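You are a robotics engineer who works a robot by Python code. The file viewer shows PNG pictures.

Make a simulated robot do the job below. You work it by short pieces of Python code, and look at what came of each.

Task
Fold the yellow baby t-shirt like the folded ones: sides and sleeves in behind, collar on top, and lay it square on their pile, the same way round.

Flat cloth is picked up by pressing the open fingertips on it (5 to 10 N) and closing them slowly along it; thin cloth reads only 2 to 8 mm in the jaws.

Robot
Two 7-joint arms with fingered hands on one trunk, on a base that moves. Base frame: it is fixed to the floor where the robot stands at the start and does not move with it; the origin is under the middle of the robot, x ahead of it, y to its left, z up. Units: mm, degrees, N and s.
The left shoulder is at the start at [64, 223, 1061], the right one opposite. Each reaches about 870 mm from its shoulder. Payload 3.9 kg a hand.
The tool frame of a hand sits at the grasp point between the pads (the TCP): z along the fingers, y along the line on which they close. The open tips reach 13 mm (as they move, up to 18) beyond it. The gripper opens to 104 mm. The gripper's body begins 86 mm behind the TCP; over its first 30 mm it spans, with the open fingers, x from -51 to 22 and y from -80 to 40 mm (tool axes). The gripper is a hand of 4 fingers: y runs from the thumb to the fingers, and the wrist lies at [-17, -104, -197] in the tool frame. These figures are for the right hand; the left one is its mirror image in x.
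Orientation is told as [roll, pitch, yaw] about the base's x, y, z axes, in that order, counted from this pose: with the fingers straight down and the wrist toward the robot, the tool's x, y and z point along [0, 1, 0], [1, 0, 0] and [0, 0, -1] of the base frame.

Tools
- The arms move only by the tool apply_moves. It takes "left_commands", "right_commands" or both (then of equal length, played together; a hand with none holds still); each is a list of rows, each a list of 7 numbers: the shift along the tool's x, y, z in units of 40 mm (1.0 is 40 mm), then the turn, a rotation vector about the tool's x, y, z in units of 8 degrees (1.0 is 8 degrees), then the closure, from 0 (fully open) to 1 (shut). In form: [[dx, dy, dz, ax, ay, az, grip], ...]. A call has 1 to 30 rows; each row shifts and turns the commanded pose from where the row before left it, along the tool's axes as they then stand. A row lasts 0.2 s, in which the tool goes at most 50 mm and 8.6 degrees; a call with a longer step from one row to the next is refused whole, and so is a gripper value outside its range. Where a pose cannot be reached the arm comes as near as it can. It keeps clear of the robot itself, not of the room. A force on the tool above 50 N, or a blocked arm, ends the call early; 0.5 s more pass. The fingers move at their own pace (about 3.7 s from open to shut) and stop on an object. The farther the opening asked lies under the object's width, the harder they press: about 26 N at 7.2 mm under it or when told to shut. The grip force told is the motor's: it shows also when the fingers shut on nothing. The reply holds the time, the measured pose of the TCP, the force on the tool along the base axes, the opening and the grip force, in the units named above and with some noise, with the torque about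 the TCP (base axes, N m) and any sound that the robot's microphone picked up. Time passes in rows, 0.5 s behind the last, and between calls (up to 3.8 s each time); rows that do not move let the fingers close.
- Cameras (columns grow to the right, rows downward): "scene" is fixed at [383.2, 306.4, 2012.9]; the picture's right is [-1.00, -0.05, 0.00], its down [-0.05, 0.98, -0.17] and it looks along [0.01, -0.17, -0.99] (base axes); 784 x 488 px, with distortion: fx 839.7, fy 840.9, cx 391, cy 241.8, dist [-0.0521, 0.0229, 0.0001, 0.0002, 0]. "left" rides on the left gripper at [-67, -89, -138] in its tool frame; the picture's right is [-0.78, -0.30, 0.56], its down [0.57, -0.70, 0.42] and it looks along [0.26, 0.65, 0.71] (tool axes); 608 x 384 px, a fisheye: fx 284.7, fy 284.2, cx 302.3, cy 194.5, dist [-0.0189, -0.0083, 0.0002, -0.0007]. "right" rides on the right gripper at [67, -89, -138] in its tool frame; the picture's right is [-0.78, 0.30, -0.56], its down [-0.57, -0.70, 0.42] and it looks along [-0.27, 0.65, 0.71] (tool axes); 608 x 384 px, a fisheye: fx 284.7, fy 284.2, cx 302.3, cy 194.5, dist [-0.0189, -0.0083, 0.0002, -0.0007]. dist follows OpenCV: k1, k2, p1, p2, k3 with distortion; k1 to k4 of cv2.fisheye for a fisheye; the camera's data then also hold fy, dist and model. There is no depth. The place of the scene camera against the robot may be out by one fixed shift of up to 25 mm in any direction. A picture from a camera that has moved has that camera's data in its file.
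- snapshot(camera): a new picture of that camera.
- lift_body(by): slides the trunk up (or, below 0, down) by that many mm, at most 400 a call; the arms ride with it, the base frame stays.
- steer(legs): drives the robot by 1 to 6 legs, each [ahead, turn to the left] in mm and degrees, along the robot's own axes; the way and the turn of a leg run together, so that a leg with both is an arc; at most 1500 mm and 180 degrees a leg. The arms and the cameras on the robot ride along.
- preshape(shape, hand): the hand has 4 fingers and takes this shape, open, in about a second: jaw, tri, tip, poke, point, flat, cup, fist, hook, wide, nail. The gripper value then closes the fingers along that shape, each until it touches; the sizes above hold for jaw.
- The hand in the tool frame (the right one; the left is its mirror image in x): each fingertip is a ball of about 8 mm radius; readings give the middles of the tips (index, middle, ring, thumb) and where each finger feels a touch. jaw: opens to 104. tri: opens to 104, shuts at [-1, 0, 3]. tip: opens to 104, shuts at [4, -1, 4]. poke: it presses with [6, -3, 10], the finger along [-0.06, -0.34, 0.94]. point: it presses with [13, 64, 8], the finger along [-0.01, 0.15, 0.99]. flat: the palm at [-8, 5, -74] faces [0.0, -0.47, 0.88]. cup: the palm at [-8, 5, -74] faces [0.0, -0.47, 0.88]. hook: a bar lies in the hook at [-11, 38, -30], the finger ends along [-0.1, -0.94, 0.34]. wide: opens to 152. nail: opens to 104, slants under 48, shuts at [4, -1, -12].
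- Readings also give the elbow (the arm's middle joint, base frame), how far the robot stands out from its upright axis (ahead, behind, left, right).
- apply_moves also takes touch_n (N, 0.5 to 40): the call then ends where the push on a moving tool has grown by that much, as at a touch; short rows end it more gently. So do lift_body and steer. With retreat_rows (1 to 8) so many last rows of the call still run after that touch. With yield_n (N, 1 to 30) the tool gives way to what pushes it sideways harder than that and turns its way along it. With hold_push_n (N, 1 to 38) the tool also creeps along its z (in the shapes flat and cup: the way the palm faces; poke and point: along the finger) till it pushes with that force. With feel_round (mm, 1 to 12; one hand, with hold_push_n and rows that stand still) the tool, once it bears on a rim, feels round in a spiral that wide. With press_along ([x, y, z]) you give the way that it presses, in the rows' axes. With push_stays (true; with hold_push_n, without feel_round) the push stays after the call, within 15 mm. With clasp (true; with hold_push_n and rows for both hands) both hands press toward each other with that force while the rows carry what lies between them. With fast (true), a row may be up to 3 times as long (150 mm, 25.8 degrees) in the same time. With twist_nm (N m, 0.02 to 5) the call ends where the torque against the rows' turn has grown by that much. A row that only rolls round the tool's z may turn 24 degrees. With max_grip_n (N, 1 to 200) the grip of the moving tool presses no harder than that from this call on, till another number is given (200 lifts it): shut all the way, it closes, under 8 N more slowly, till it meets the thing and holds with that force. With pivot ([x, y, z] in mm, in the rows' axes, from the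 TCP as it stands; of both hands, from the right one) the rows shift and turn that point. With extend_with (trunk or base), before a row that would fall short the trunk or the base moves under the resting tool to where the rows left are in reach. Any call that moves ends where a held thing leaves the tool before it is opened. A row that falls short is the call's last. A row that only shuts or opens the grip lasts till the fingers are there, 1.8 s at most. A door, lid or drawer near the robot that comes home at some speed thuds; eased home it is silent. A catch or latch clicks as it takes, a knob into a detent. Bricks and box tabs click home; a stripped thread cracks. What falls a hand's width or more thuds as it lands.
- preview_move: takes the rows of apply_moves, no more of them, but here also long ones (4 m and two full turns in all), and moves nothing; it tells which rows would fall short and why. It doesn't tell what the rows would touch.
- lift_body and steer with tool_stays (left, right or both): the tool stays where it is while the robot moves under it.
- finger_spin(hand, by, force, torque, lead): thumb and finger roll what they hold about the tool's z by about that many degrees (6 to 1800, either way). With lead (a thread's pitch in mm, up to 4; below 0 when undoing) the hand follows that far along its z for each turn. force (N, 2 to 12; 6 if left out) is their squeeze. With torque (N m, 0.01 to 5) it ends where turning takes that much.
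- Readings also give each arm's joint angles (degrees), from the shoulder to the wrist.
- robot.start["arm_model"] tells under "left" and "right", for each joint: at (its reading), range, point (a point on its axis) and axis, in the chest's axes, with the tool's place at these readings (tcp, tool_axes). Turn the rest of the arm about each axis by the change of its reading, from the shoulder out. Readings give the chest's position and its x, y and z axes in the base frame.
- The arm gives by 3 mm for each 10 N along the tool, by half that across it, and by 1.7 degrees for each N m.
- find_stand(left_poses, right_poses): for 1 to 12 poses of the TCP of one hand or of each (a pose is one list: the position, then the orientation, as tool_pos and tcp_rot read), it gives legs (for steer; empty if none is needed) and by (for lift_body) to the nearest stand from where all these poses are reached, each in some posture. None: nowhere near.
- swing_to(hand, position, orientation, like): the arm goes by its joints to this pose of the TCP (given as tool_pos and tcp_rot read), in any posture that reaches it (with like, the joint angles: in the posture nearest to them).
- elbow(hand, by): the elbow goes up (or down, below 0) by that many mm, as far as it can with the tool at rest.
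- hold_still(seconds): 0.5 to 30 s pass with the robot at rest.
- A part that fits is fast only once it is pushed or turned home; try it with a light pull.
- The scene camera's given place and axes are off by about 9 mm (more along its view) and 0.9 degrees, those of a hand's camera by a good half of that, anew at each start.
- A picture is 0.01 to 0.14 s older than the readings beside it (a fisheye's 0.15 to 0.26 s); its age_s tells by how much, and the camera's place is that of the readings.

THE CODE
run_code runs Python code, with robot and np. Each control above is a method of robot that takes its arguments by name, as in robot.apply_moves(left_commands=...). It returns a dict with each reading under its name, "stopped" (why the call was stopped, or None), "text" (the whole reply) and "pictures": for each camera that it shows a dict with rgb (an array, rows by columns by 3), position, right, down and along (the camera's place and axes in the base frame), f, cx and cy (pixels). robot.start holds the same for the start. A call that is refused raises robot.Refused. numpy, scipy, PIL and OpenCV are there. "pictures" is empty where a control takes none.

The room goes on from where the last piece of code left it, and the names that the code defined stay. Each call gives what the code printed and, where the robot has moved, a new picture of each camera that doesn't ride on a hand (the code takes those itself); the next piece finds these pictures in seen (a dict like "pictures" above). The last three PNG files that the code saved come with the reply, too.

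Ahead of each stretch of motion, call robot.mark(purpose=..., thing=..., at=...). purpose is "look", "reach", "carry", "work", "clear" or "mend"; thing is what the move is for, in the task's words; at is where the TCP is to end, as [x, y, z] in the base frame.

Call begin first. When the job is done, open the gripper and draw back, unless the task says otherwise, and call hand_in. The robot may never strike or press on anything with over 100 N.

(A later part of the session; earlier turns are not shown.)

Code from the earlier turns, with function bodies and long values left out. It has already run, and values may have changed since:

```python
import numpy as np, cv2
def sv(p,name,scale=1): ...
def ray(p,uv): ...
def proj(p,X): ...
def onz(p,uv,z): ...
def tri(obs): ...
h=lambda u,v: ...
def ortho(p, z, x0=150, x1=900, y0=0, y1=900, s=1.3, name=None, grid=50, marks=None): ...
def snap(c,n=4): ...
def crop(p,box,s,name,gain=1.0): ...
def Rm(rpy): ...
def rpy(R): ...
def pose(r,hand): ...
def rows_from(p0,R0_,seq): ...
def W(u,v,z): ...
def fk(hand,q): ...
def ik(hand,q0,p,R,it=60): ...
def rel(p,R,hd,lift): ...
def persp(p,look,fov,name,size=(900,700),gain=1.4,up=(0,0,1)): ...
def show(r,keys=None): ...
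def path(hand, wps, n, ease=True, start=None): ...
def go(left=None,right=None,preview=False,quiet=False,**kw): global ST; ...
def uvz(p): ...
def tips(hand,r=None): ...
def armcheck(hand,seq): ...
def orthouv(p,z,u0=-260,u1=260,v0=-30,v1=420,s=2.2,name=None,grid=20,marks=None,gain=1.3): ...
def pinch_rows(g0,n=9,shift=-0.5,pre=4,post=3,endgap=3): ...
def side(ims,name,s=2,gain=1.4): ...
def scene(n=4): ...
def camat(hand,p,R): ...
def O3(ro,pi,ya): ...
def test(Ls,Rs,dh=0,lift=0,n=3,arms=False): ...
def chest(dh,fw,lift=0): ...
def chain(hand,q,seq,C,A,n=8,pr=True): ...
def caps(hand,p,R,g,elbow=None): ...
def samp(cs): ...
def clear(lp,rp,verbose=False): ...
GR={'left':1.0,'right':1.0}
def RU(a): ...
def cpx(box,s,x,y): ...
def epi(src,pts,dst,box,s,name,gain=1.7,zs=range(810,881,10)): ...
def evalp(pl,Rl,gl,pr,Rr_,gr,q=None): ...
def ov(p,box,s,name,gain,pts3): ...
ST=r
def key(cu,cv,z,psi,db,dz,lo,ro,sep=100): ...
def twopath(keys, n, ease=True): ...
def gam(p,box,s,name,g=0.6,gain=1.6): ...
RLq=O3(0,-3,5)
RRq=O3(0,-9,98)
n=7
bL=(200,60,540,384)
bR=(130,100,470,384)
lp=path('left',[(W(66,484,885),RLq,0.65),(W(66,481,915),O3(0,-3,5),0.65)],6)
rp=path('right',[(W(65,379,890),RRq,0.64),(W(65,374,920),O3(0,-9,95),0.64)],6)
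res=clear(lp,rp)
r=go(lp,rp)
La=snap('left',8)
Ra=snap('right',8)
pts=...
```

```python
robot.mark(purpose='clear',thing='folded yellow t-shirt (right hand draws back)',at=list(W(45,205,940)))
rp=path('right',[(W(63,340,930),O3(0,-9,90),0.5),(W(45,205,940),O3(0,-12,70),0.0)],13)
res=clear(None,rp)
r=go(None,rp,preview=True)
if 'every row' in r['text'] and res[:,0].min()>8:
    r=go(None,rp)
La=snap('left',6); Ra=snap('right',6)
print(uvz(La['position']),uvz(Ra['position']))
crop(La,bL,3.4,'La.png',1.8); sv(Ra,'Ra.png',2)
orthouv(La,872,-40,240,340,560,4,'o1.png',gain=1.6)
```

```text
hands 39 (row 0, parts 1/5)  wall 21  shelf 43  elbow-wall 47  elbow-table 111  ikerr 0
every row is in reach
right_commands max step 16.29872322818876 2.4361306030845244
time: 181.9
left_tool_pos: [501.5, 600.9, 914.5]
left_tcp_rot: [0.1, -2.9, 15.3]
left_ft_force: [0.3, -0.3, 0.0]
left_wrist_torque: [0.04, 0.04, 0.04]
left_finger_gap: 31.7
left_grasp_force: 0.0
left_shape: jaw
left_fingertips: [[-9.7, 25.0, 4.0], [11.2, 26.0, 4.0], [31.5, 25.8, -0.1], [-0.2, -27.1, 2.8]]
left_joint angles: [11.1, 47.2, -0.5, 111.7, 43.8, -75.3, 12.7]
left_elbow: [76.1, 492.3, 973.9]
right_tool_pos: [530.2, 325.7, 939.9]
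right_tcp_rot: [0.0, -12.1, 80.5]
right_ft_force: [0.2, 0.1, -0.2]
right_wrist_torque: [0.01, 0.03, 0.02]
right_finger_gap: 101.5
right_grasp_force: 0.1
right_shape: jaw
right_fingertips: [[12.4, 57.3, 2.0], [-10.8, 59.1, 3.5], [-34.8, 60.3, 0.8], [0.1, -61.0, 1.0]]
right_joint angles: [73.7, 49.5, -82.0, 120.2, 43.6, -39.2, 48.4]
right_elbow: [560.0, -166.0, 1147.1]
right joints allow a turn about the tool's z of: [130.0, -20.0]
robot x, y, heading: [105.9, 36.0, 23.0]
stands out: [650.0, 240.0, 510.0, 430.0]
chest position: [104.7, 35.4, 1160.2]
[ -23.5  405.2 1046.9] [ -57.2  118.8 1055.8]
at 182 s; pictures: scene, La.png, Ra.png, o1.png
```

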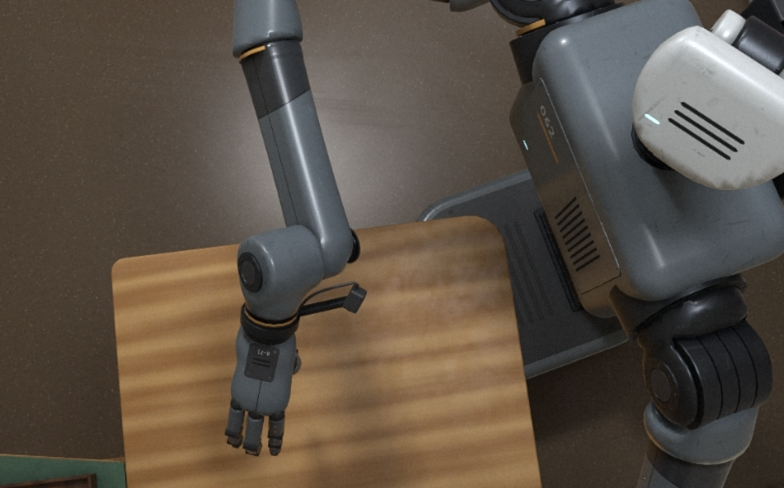

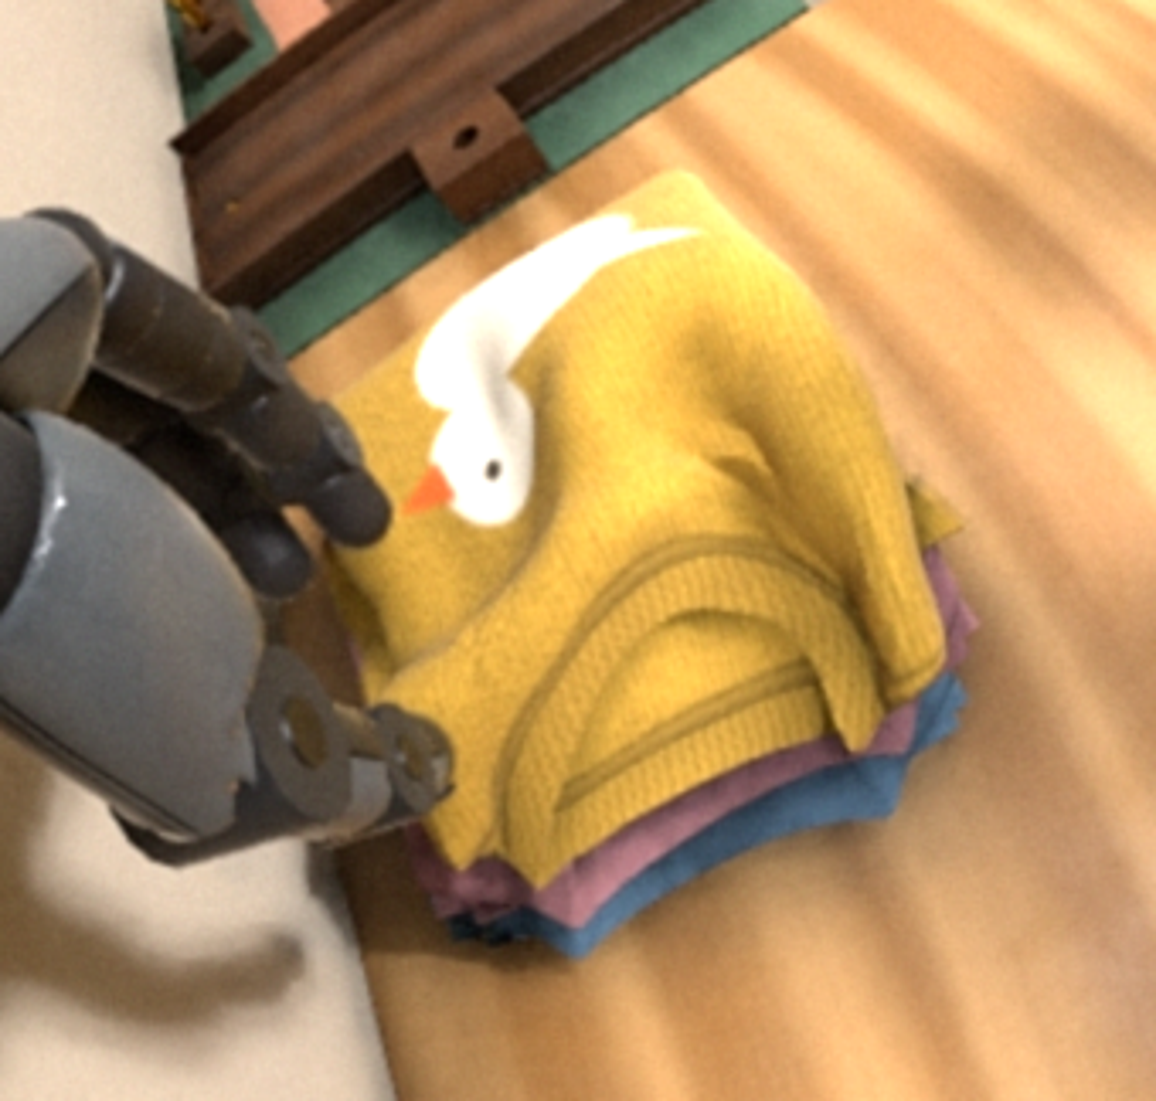

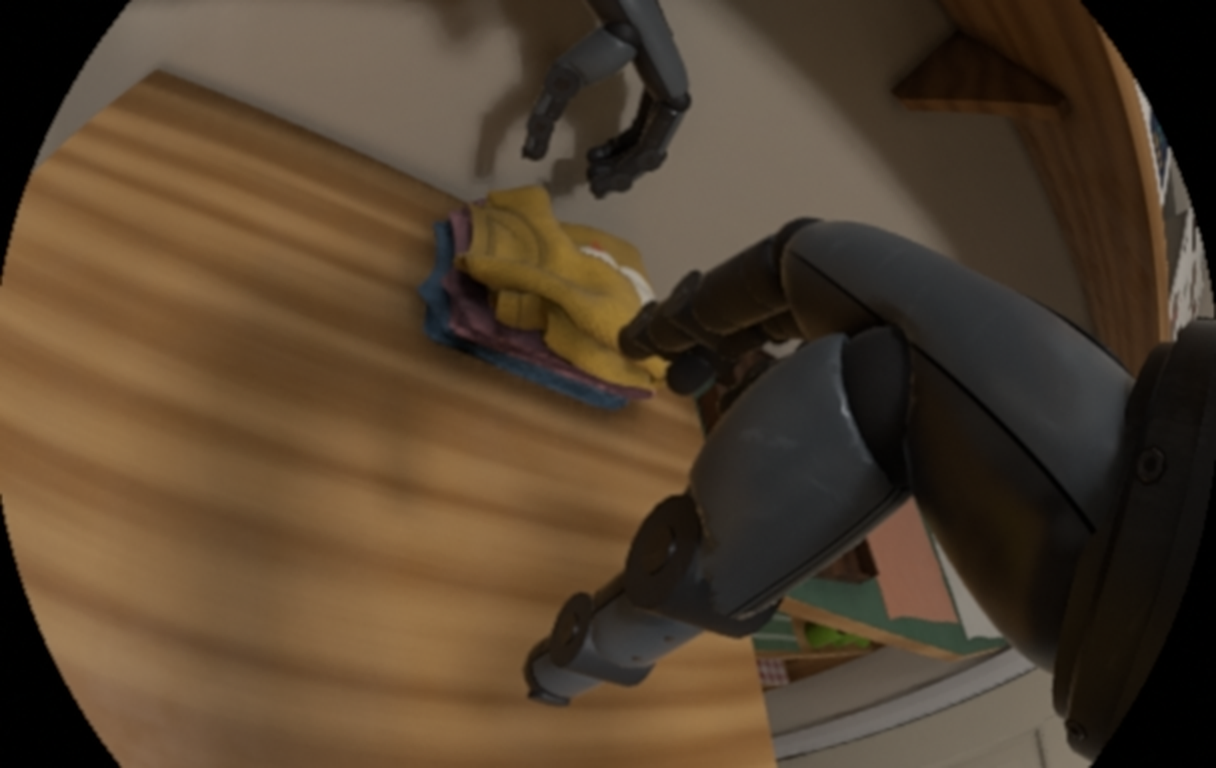

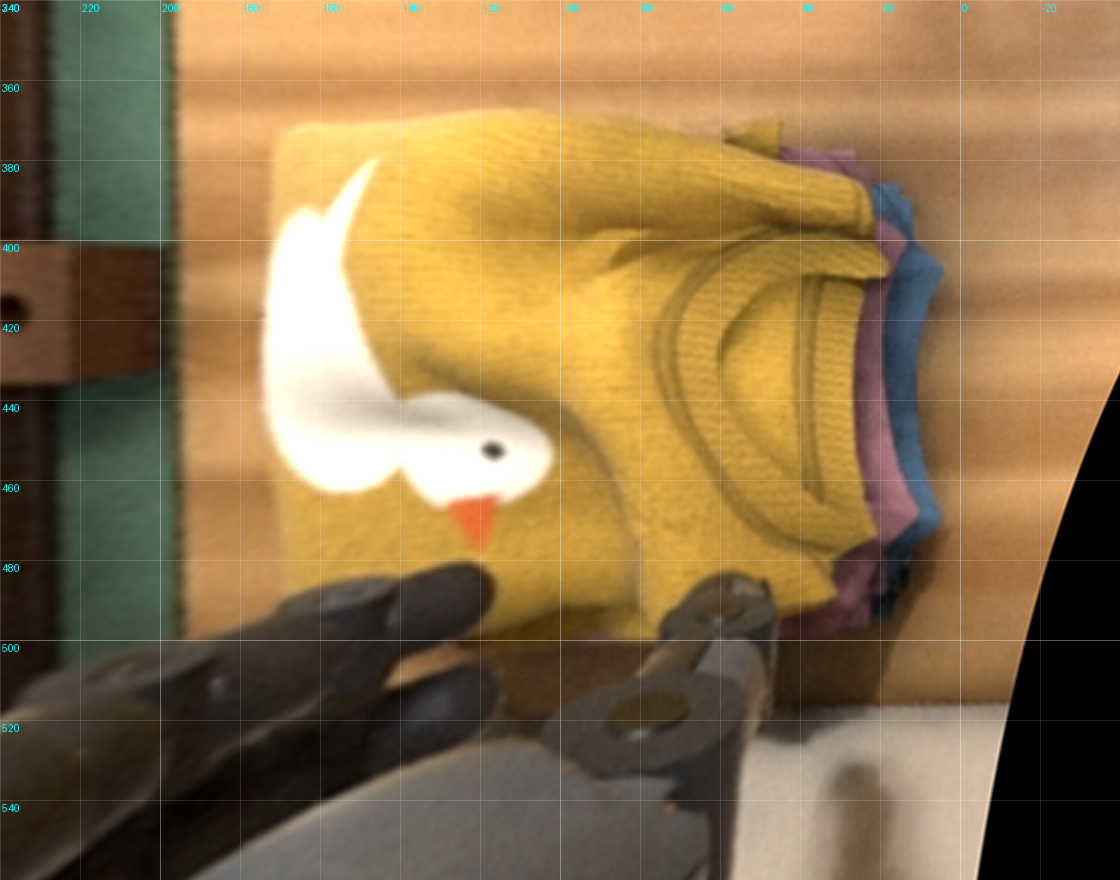

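```python
bR=(195,70,355,215); crop(Ra,bR,7,'Ra.png',2.0)
pts={'beak':cpx(bL,3.4,404,512),'eye':cpx(bL,3.4,492,468),'neck':cpx(bL,3.4,512,375),'back':cpx(bL,3.4,600,265),'tail':cpx(bL,3.4,702,232),'dent':cpx(bL,3.4,740,460),'pleat':cpx(bL,3.4,378,700)}
epi(La,pts,Ra,bR,7,'o2.png',2.0,zs=range(860,921,10))
```

```text
at 182 s; pictures: Ra.png, o2.png
```

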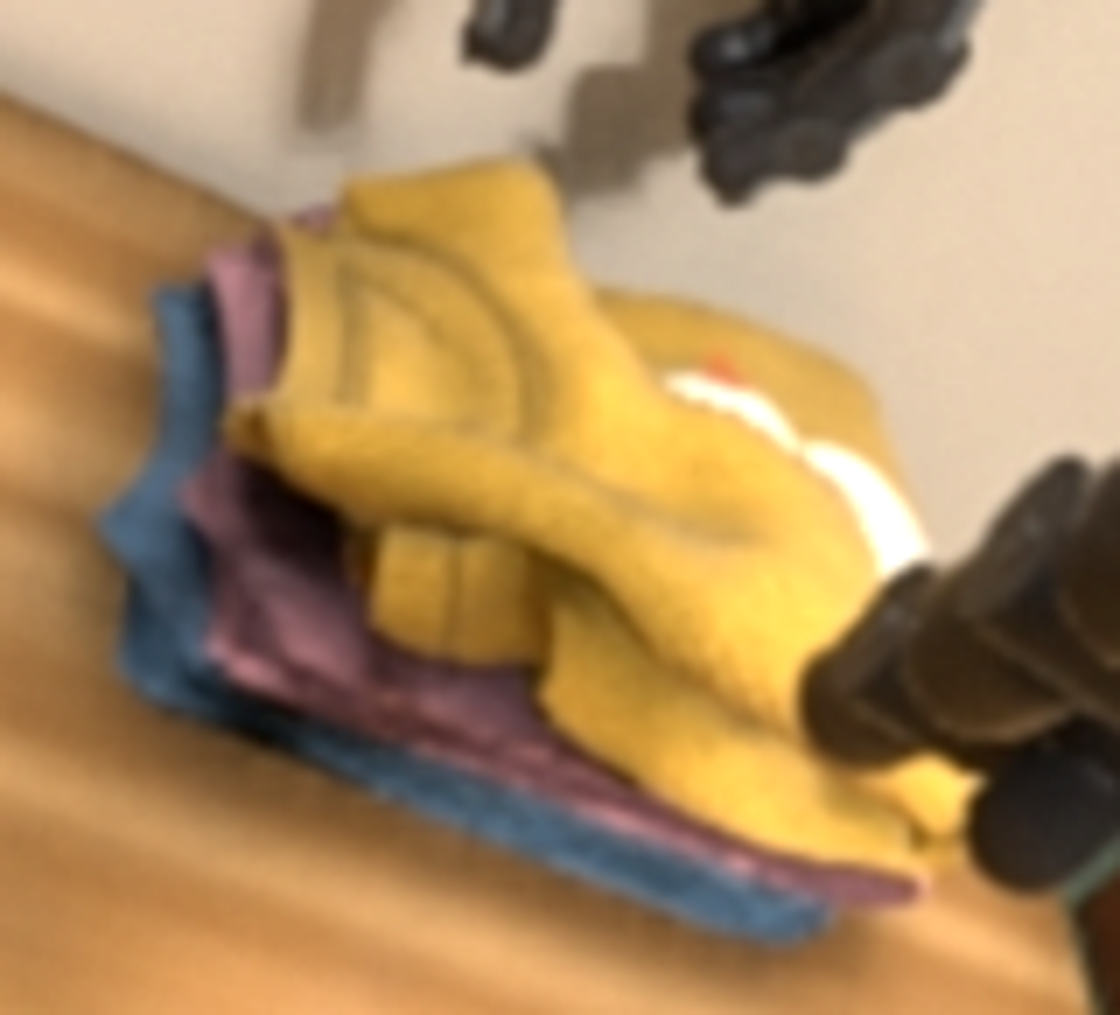

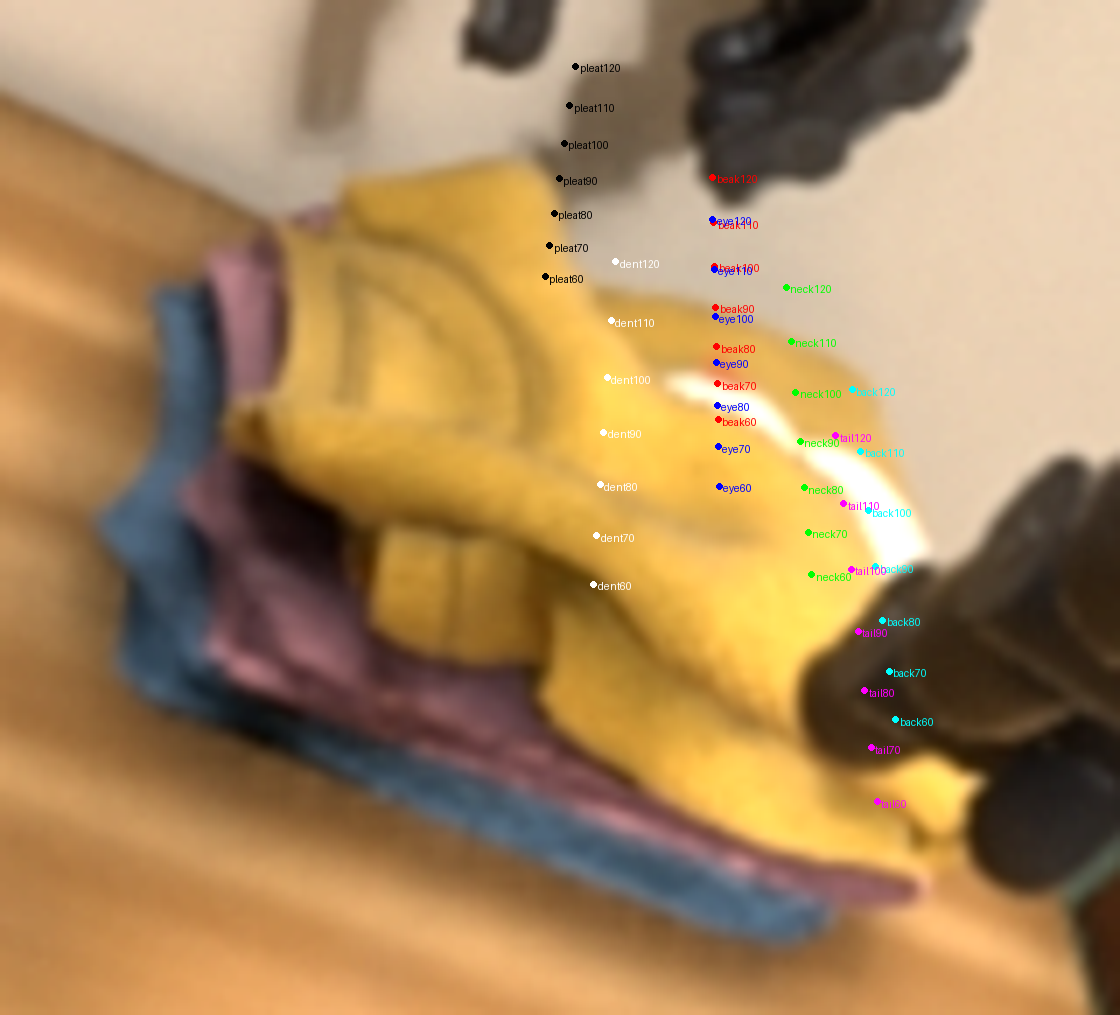

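```python
robot.mark(purpose='work',thing='folded yellow t-shirt (pat it flat on the pile)',at=list(W(94,463,790)))
r=robot.preshape(shape='flat',hand='left'); ST=r; GR['left']=0.0; show(r)
Ra=snap('right',5); La=snap('left',3)
crop(Ra,(190,0,430,215),5,'Ra.png',2.0); sv(La,'La.png',2)
```

```text
time: 182.8
left_tool_pos: [501.5, 601.0, 914.4]
left_tcp_rot: [0.1, -2.9, 15.3]
left_ft_force: [0.3, -0.4, 0.3]
left_wrist_torque: [0.05, 0.07, 0.04]
left_finger_gap: 96.1
left_grasp_force: 0.1
left_shape: flat
left_fingertips: [[-15.8, 93.9, -22.1], [10.9, 98.3, -11.1], [38.2, 94.8, -19.5], [-45.9, 52.8, -46.3]]
left_joint angles: [11.1, 47.2, -0.5, 111.7, 43.8, -75.3, 12.7]
left_elbow: [76.1, 492.3, 973.9]
right_tool_pos: [530.4, 326.1, 939.8]
right_tcp_rot: [0.0, -12.0, 80.5]
right_ft_force: [0.2, 0.1, -0.2]
right_wrist_torque: [0.02, 0.03, 0.02]
right_finger_gap: 101.2
right_grasp_force: 0.1
right_shape: jaw
right_fingertips: [[12.4, 57.3, 2.0], [-11.1, 59.9, 4.3], [-34.8, 60.3, 0.8], [0.1, -61.0, 1.0]]
right_joint angles: [73.9, 49.4, -82.1, 120.1, 43.8, -39.1, 48.3]
right_elbow: [559.9, -165.1, 1147.2]
robot x, y, heading: [105.9, 36.0, 23.0]
stands out: [700.0, 240.0, 510.0, 430.0]
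chest position: [104.8, 35.5, 1160.2]
at 183 s; pictures: scene, Ra.png, La.png
```

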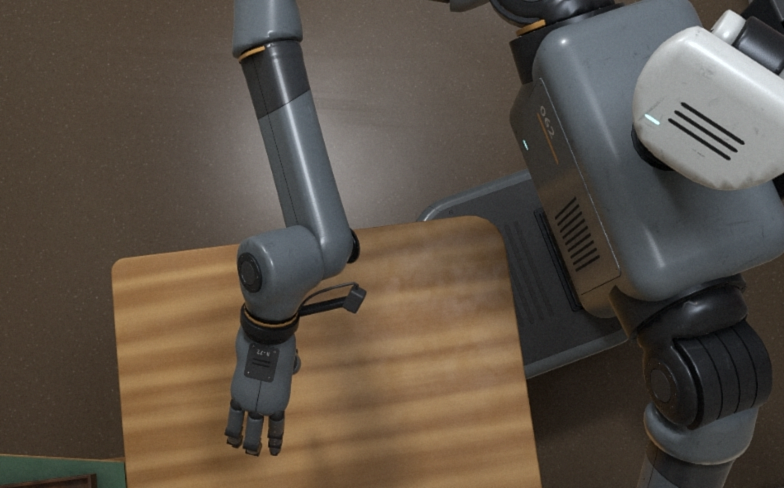

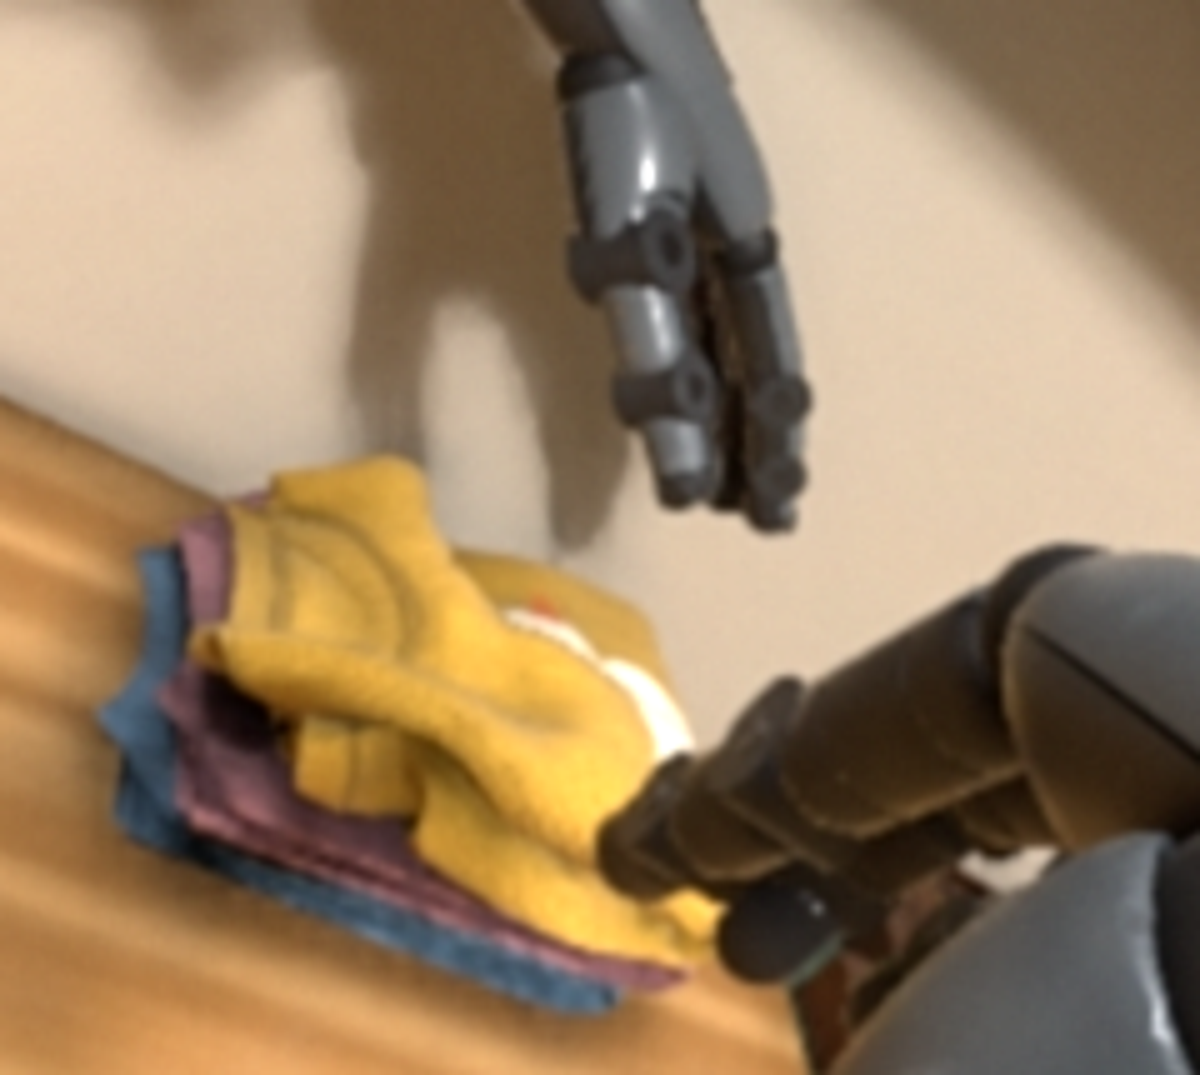

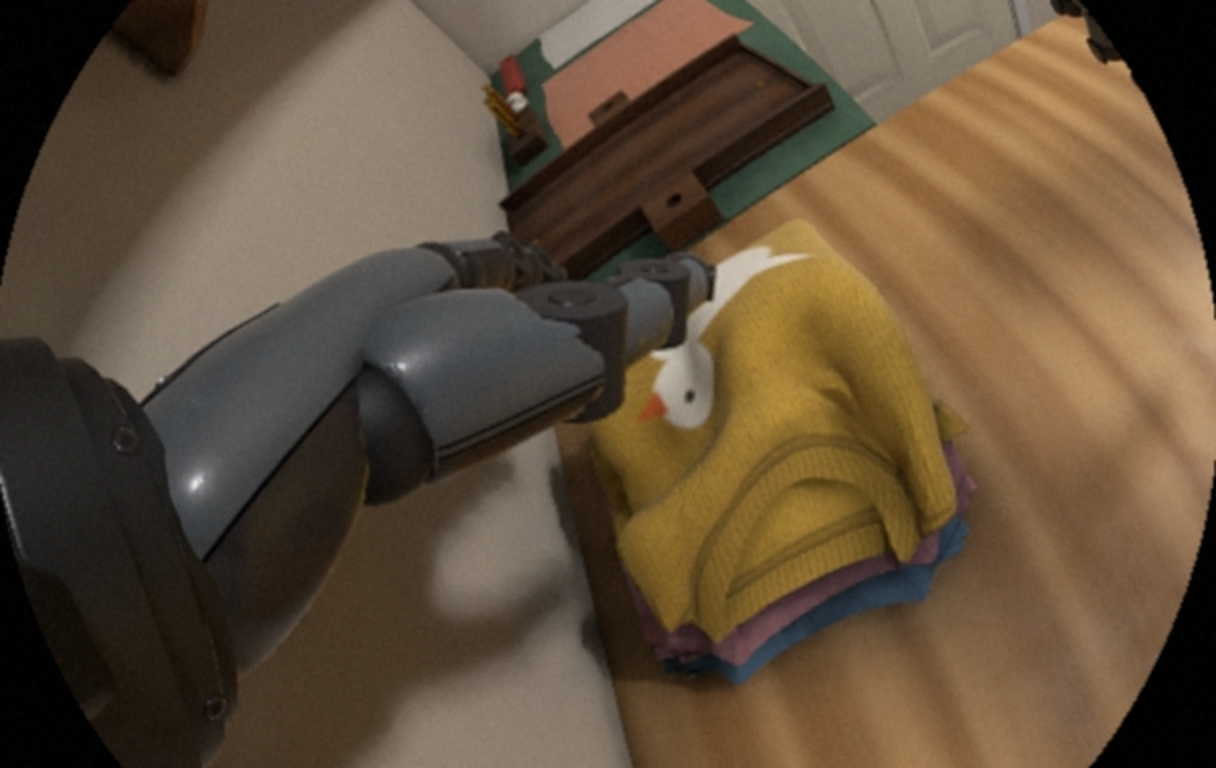

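```python
RF=O3(0,-28,4)
def armtab(seq):
    C=np.array(ST['chest position']); A=np.array(ST['chest axes']).T; q=ST['left_joint angles']; out=[]
    for p,R,g in seq:
        q,e,pt=ik('left',q,A.T@(p-C),A.T@R); el=uvz(C+A@pt[3]); wr=uvz(p+R@np.array([17,-104,-197])); cam=uvz(p+R@np.array([-67,-89,-138]))
        t=np.clip((-287-wr[0])/(el[0]-wr[0]),0,1); edge=wr+t*(el-wr)
        out.append(np.r_[el,wr,edge[2]-44-802,cam[2]-25-802,e])
    return np.array(out).round()
lp=path('left',[(W(80,468,872),O3(0,-18,4),0),(W(88,461,838),RF,0),(W(88,461,812),RF,0),(W(88,461,770),RF,0)],12)
print(armtab(lp)); r=go(lp,None,preview=True); print(r['text'])
```

```text
[[-378.  447.  968.  -53.  486. 1097.  158.  212.    0.]
 [-386.  441.  961.  -59.  483. 1084.  152.  200.    0.]
 [-395.  433.  953.  -66.  480. 1068.  145.  186.    0.]
 [-405.  424.  944.  -74.  477. 1048.  135.  168.    0.]
 [-414.  412.  935.  -81.  474. 1026.  124.  148.    0.]
 [-422.  399.  925.  -87.  469. 1002.  110.  126.    0.]
 [-430.  386.  917.  -94.  466.  976.   96.  102.    0.]
 [-434.  378.  912.  -97.  465.  953.   84.   81.    0.]
 [-434.  374.  910.  -97.  465.  934.   75.   62.    0.]
 [-434.  371.  908.  -97.  465.  918.   67.   46.    0.]
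 [-434.  368.  907.  -97.  465.  905.   60.   33.    0.]
 [-433.  367.  906.  -97.  465.  895.   55.   23.    0.]]
every row is in reach
left_commands max step 18.687878888779213 4.011760130634336
every row is in reach
left fingertips at the last pose, as now bent (base frame): [[601.0, 588.0, 834.0], [602.0, 616.0, 827.0], [588.0, 640.0, 832.0], [562.0, 547.0, 836.0]]
at 183 s; pictures: scene
```

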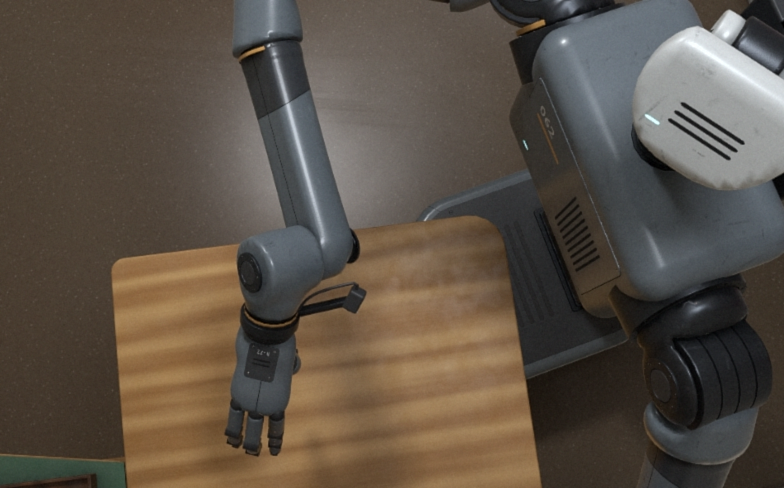

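```python
lp=path('left',[(W(81,467,874),O3(0,-19,4),0),(W(88,461,842),RF,0),(W(88,461,822),RF,0)],8)
r=go(lp,None,quiet=True); print(r['stopped'],r['left_ft_force'],uvz(pose(ST,'left')[0]).round())
lp=path('left',[(W(88,461,774),RF,0)],8,ease=False)
r=go(lp,None,touch_n=5)
print(uvz(pose(ST,'left')[0]).round(),uvz(tips('left')).round())
Ra=snap('right',5); La=snap('left',3)
crop(Ra,(160,30,400,230),5,'Ra.png',2.0); sv(La,'La.png',2)
```

```text
None [0.3, -0.6, 0.4] [ 88. 461. 822.]
time: 187.2
left_tool_pos: [527.4, 585.5, 793.9]
left_tcp_rot: [-0.1, -28.5, 14.2]
left_ft_force: [0.2, 0.0, 2.7]
left_wrist_torque: [-0.04, 0.01, 0.02]
left_finger_gap: 0.0
left_grasp_force: 0.2
left_shape: flat
left_fingertips: [[-16.8, 96.0, -24.4], [11.6, 104.6, -20.1], [39.2, 96.9, -22.9], [-40.0, 56.6, -47.4]]
left_joint angles: [-4.9, 31.0, -4.8, 104.3, 28.7, -29.6, 2.2]
left_elbow: [27.8, 405.0, 909.9]
right_tool_pos: [530.0, 325.8, 939.9]
right_tcp_rot: [0.0, -12.0, 80.5]
right_ft_force: [0.0, -0.1, -0.1]
right_wrist_torque: [0.02, 0.01, 0.0]
right_finger_gap: 101.2
right_grasp_force: 0.1
right_shape: jaw
right_fingertips: [[12.4, 57.3, 2.0], [-11.1, 59.9, 4.3], [-34.8, 60.3, 0.8], [0.1, -61.0, 1.0]]
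right_joint angles: [73.8, 49.4, -82.1, 120.1, 43.8, -39.1, 48.3]
right_elbow: [559.9, -165.1, 1147.2]
left joints allow a turn about the tool's z of: [20.0, -40.0]
robot x, y, heading: [105.9, 36.0, 23.0]
stands out: [700.0, 240.0, 440.0, 430.0]
chest position: [104.4, 35.1, 1160.2]
stopped in row 7 (left hand): the force on the tool changed by as much as was asked; the commanded pose now lies on the row's line, as far along as the tool got
[ 89. 461. 794.] [[163. 449. 861.]
 [170. 478. 861.]
 [161. 505. 860.]
 [119. 423. 863.]]
at 187 s; pictures: scene, Ra.png, La.png
```

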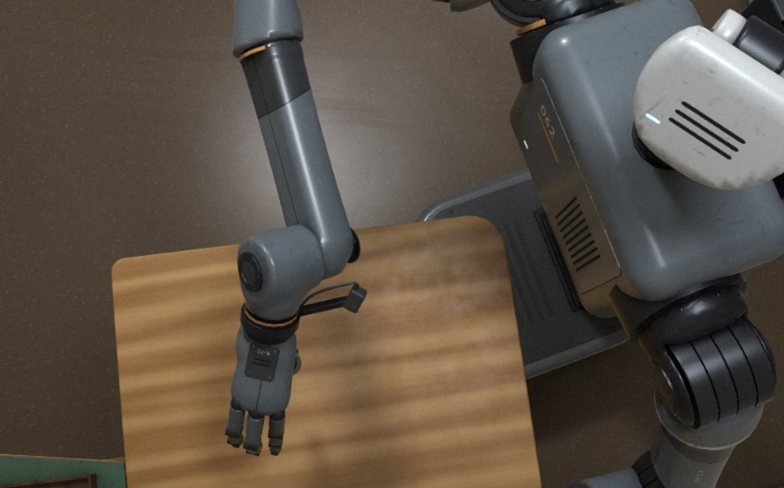

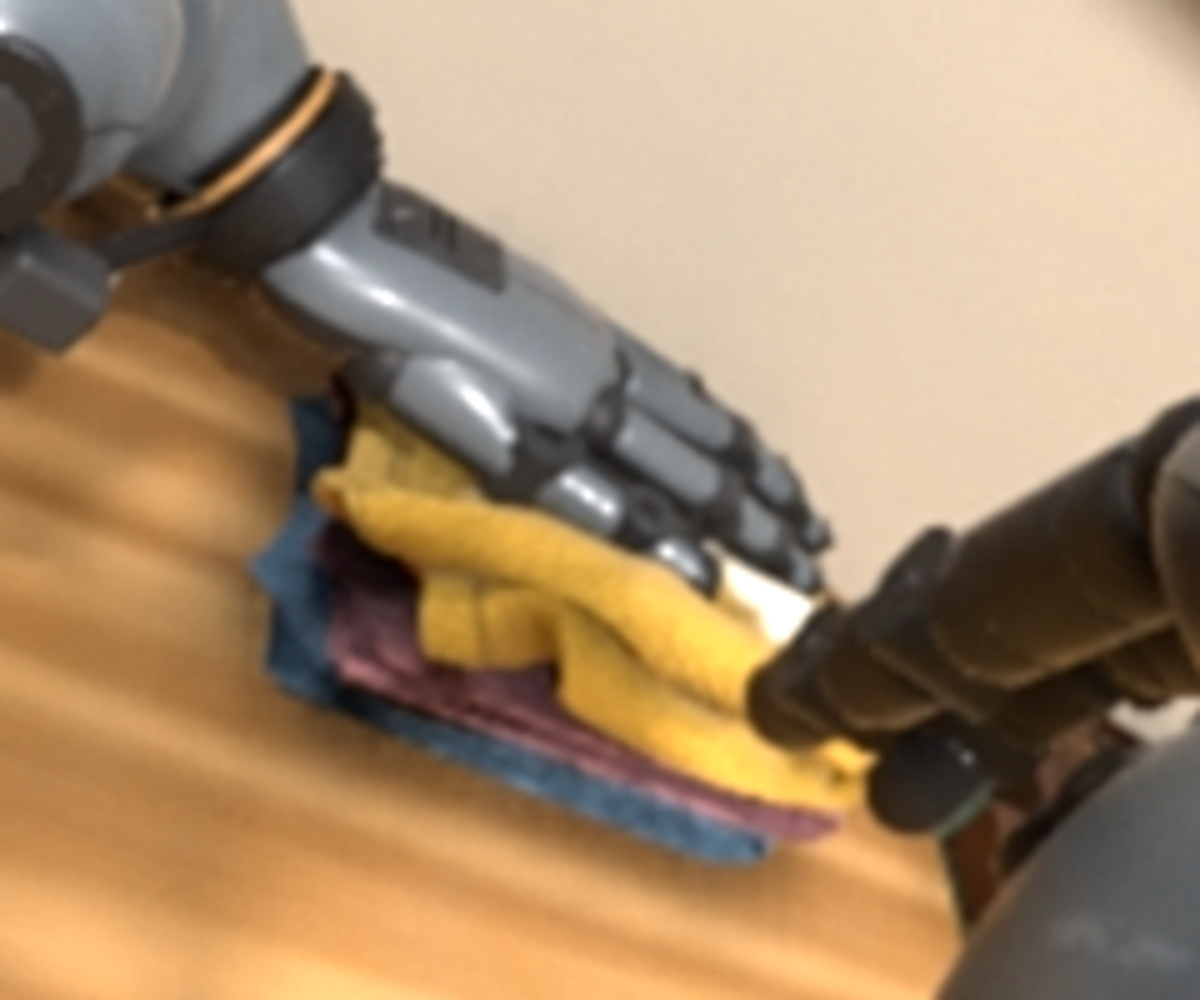

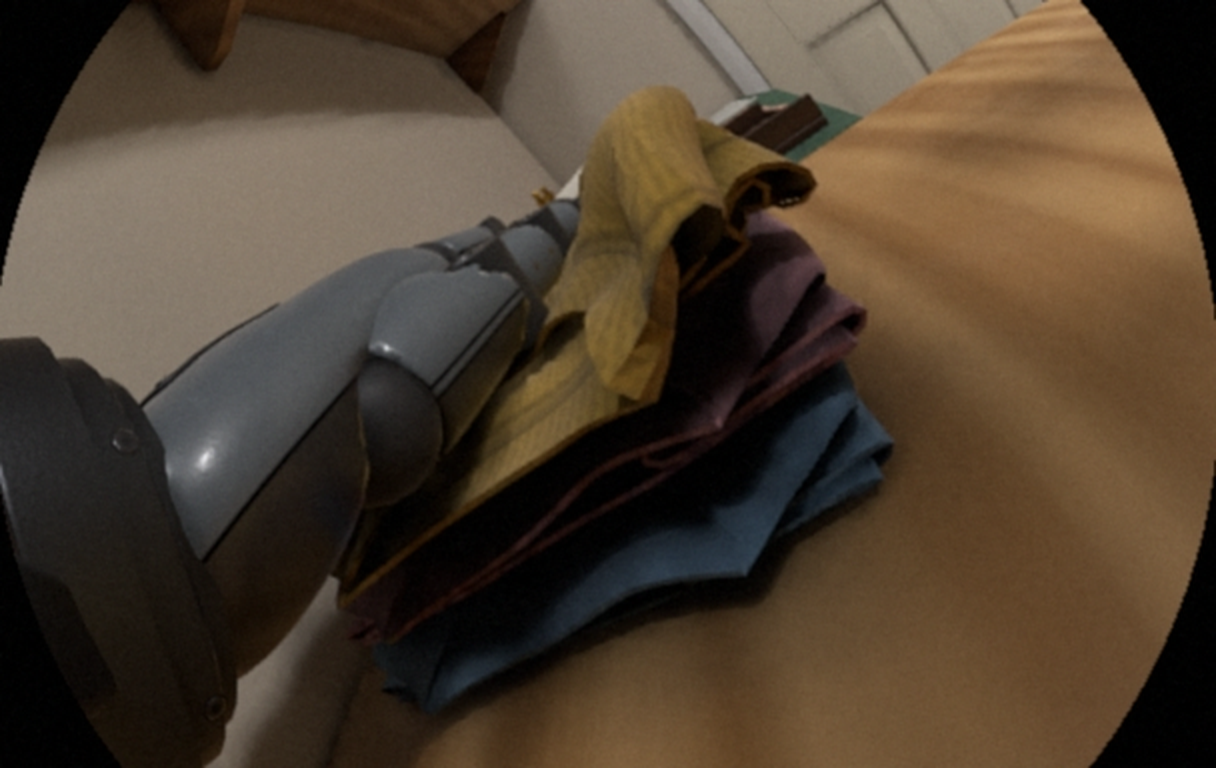

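```python
lp=path('left',[(W(89,460,828),RF,0),(W(89,444,849),RF,0),(W(88,418,848),RF,0)],8)
print(armtab(lp)[[0,-1]])
r=go(lp,None,quiet=True); print(r['stopped'],r['left_ft_force'],uvz(pose(ST,'left')[0]).round(),uvz(tips('left')).round())
Ra=snap('right',5); La=snap('left',4)
crop(Ra,(160,30,400,230),5,'Ra.png',2.0); crop(La,(200,20,540,384),3.2,'La.png',1.7)
```

```text
[[-435.  375.  911.  -97.  466.  926.   71.   54.    0.]
 [-433.  358.  901.  -97.  422.  973.   87.  101.    0.]]
None [0.3, -0.8, 0.0] [ 88. 418. 847.] [[163. 406. 913.]
 [170. 436. 914.]
 [160. 462. 912.]
 [119. 379. 915.]]
at 189 s; pictures: scene, Ra.png, La.png
```

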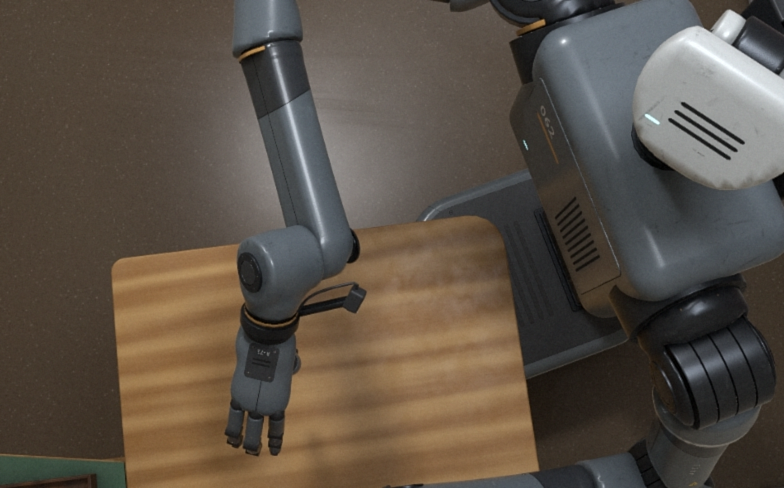

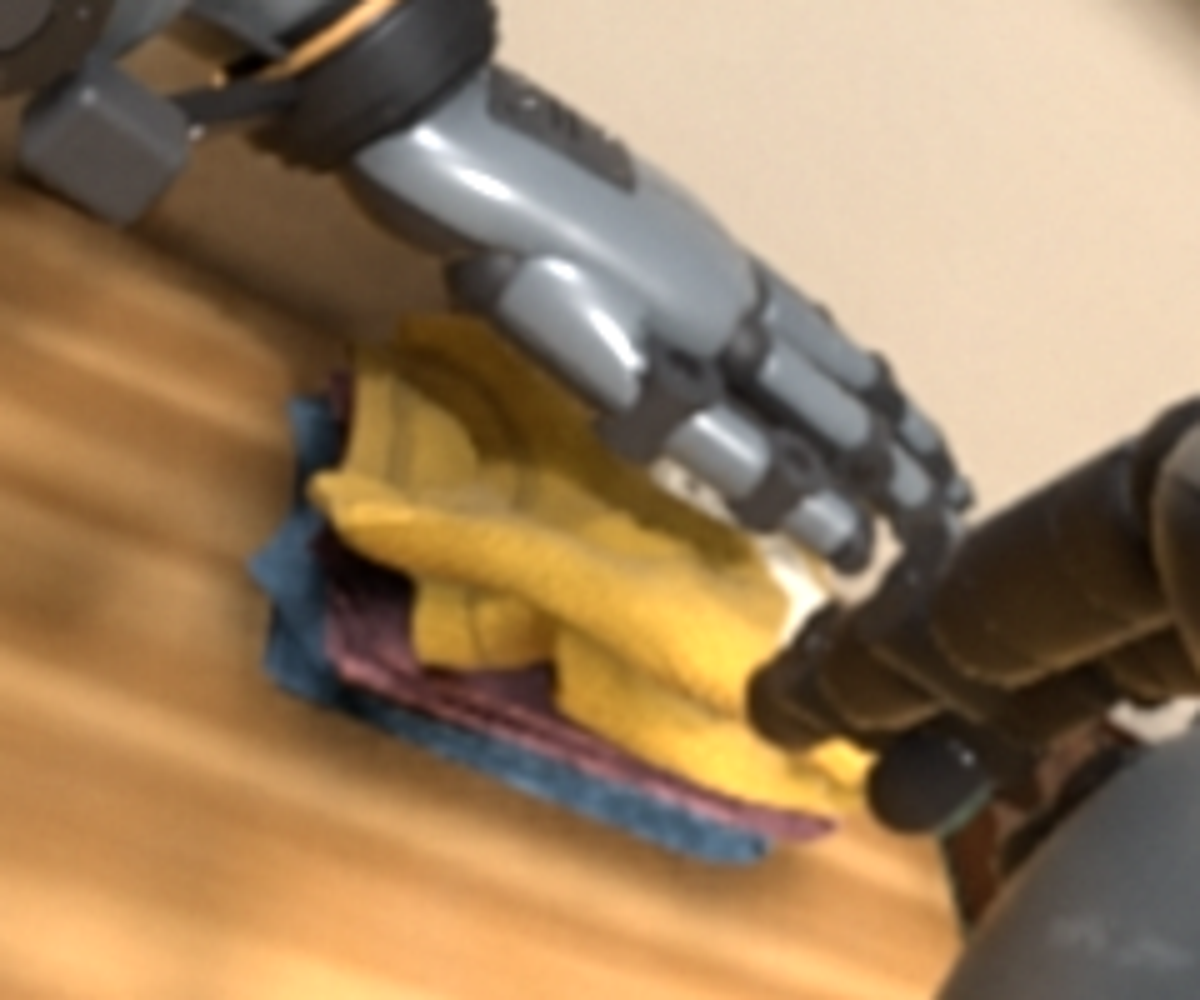

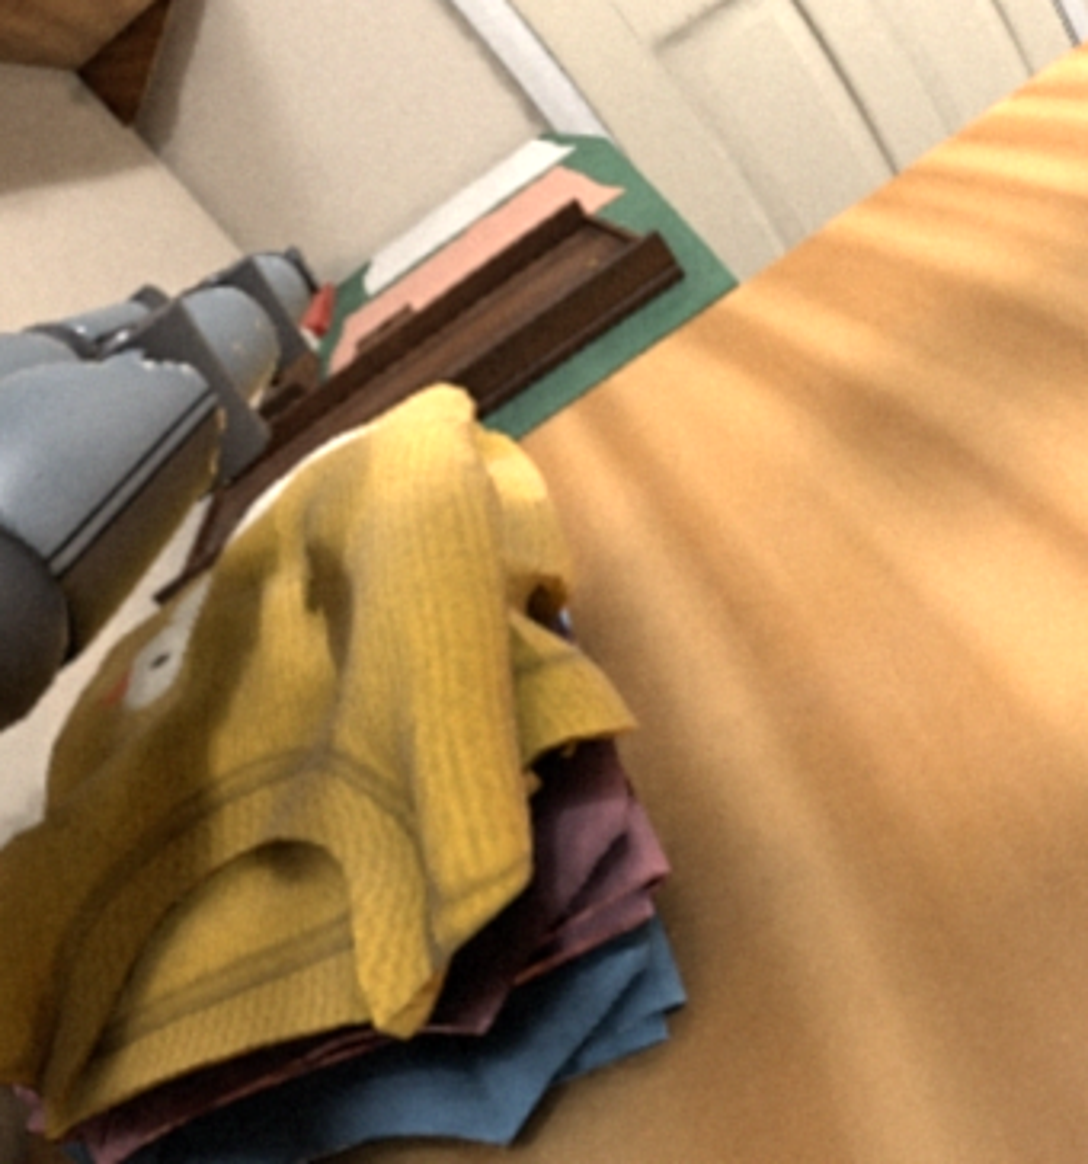

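```python
lp=path('left',[(W(88,423,834),RF,0),(W(88,422,818),RF,0)],3)
r=go(lp,None,quiet=True); print(r['stopped'],r['left_ft_force'],uvz(pose(ST,'left')[0]).round())
lp=path('left',[(W(88,417,786),RF,0)],6,ease=False)
r=go(lp,None,touch_n=5,quiet=True); print(r['stopped'],r['left_ft_force'],uvz(pose(ST,'left')[0]).round(),uvz(tips('left')).round())
Ra=snap('right',5); La=snap('left',3)
crop(Ra,(160,30,400,230),5,'Ra.png',2.0); sv(La,'La.png',2)
```

```text
None [0.5, -0.6, 0.4] [ 87. 422. 817.]
stopped in row 6 (left hand): the force on the tool changed by as much as was asked; the commanded pose now lies on the row's line, as far along as the tool got [0.1, -0.3, 3.3] [ 89. 418. 794.] [[162. 407. 861.]
 [170. 436. 861.]
 [160. 462. 859.]
 [119. 379. 862.]]
at 192 s; pictures: scene, Ra.png, La.png
```

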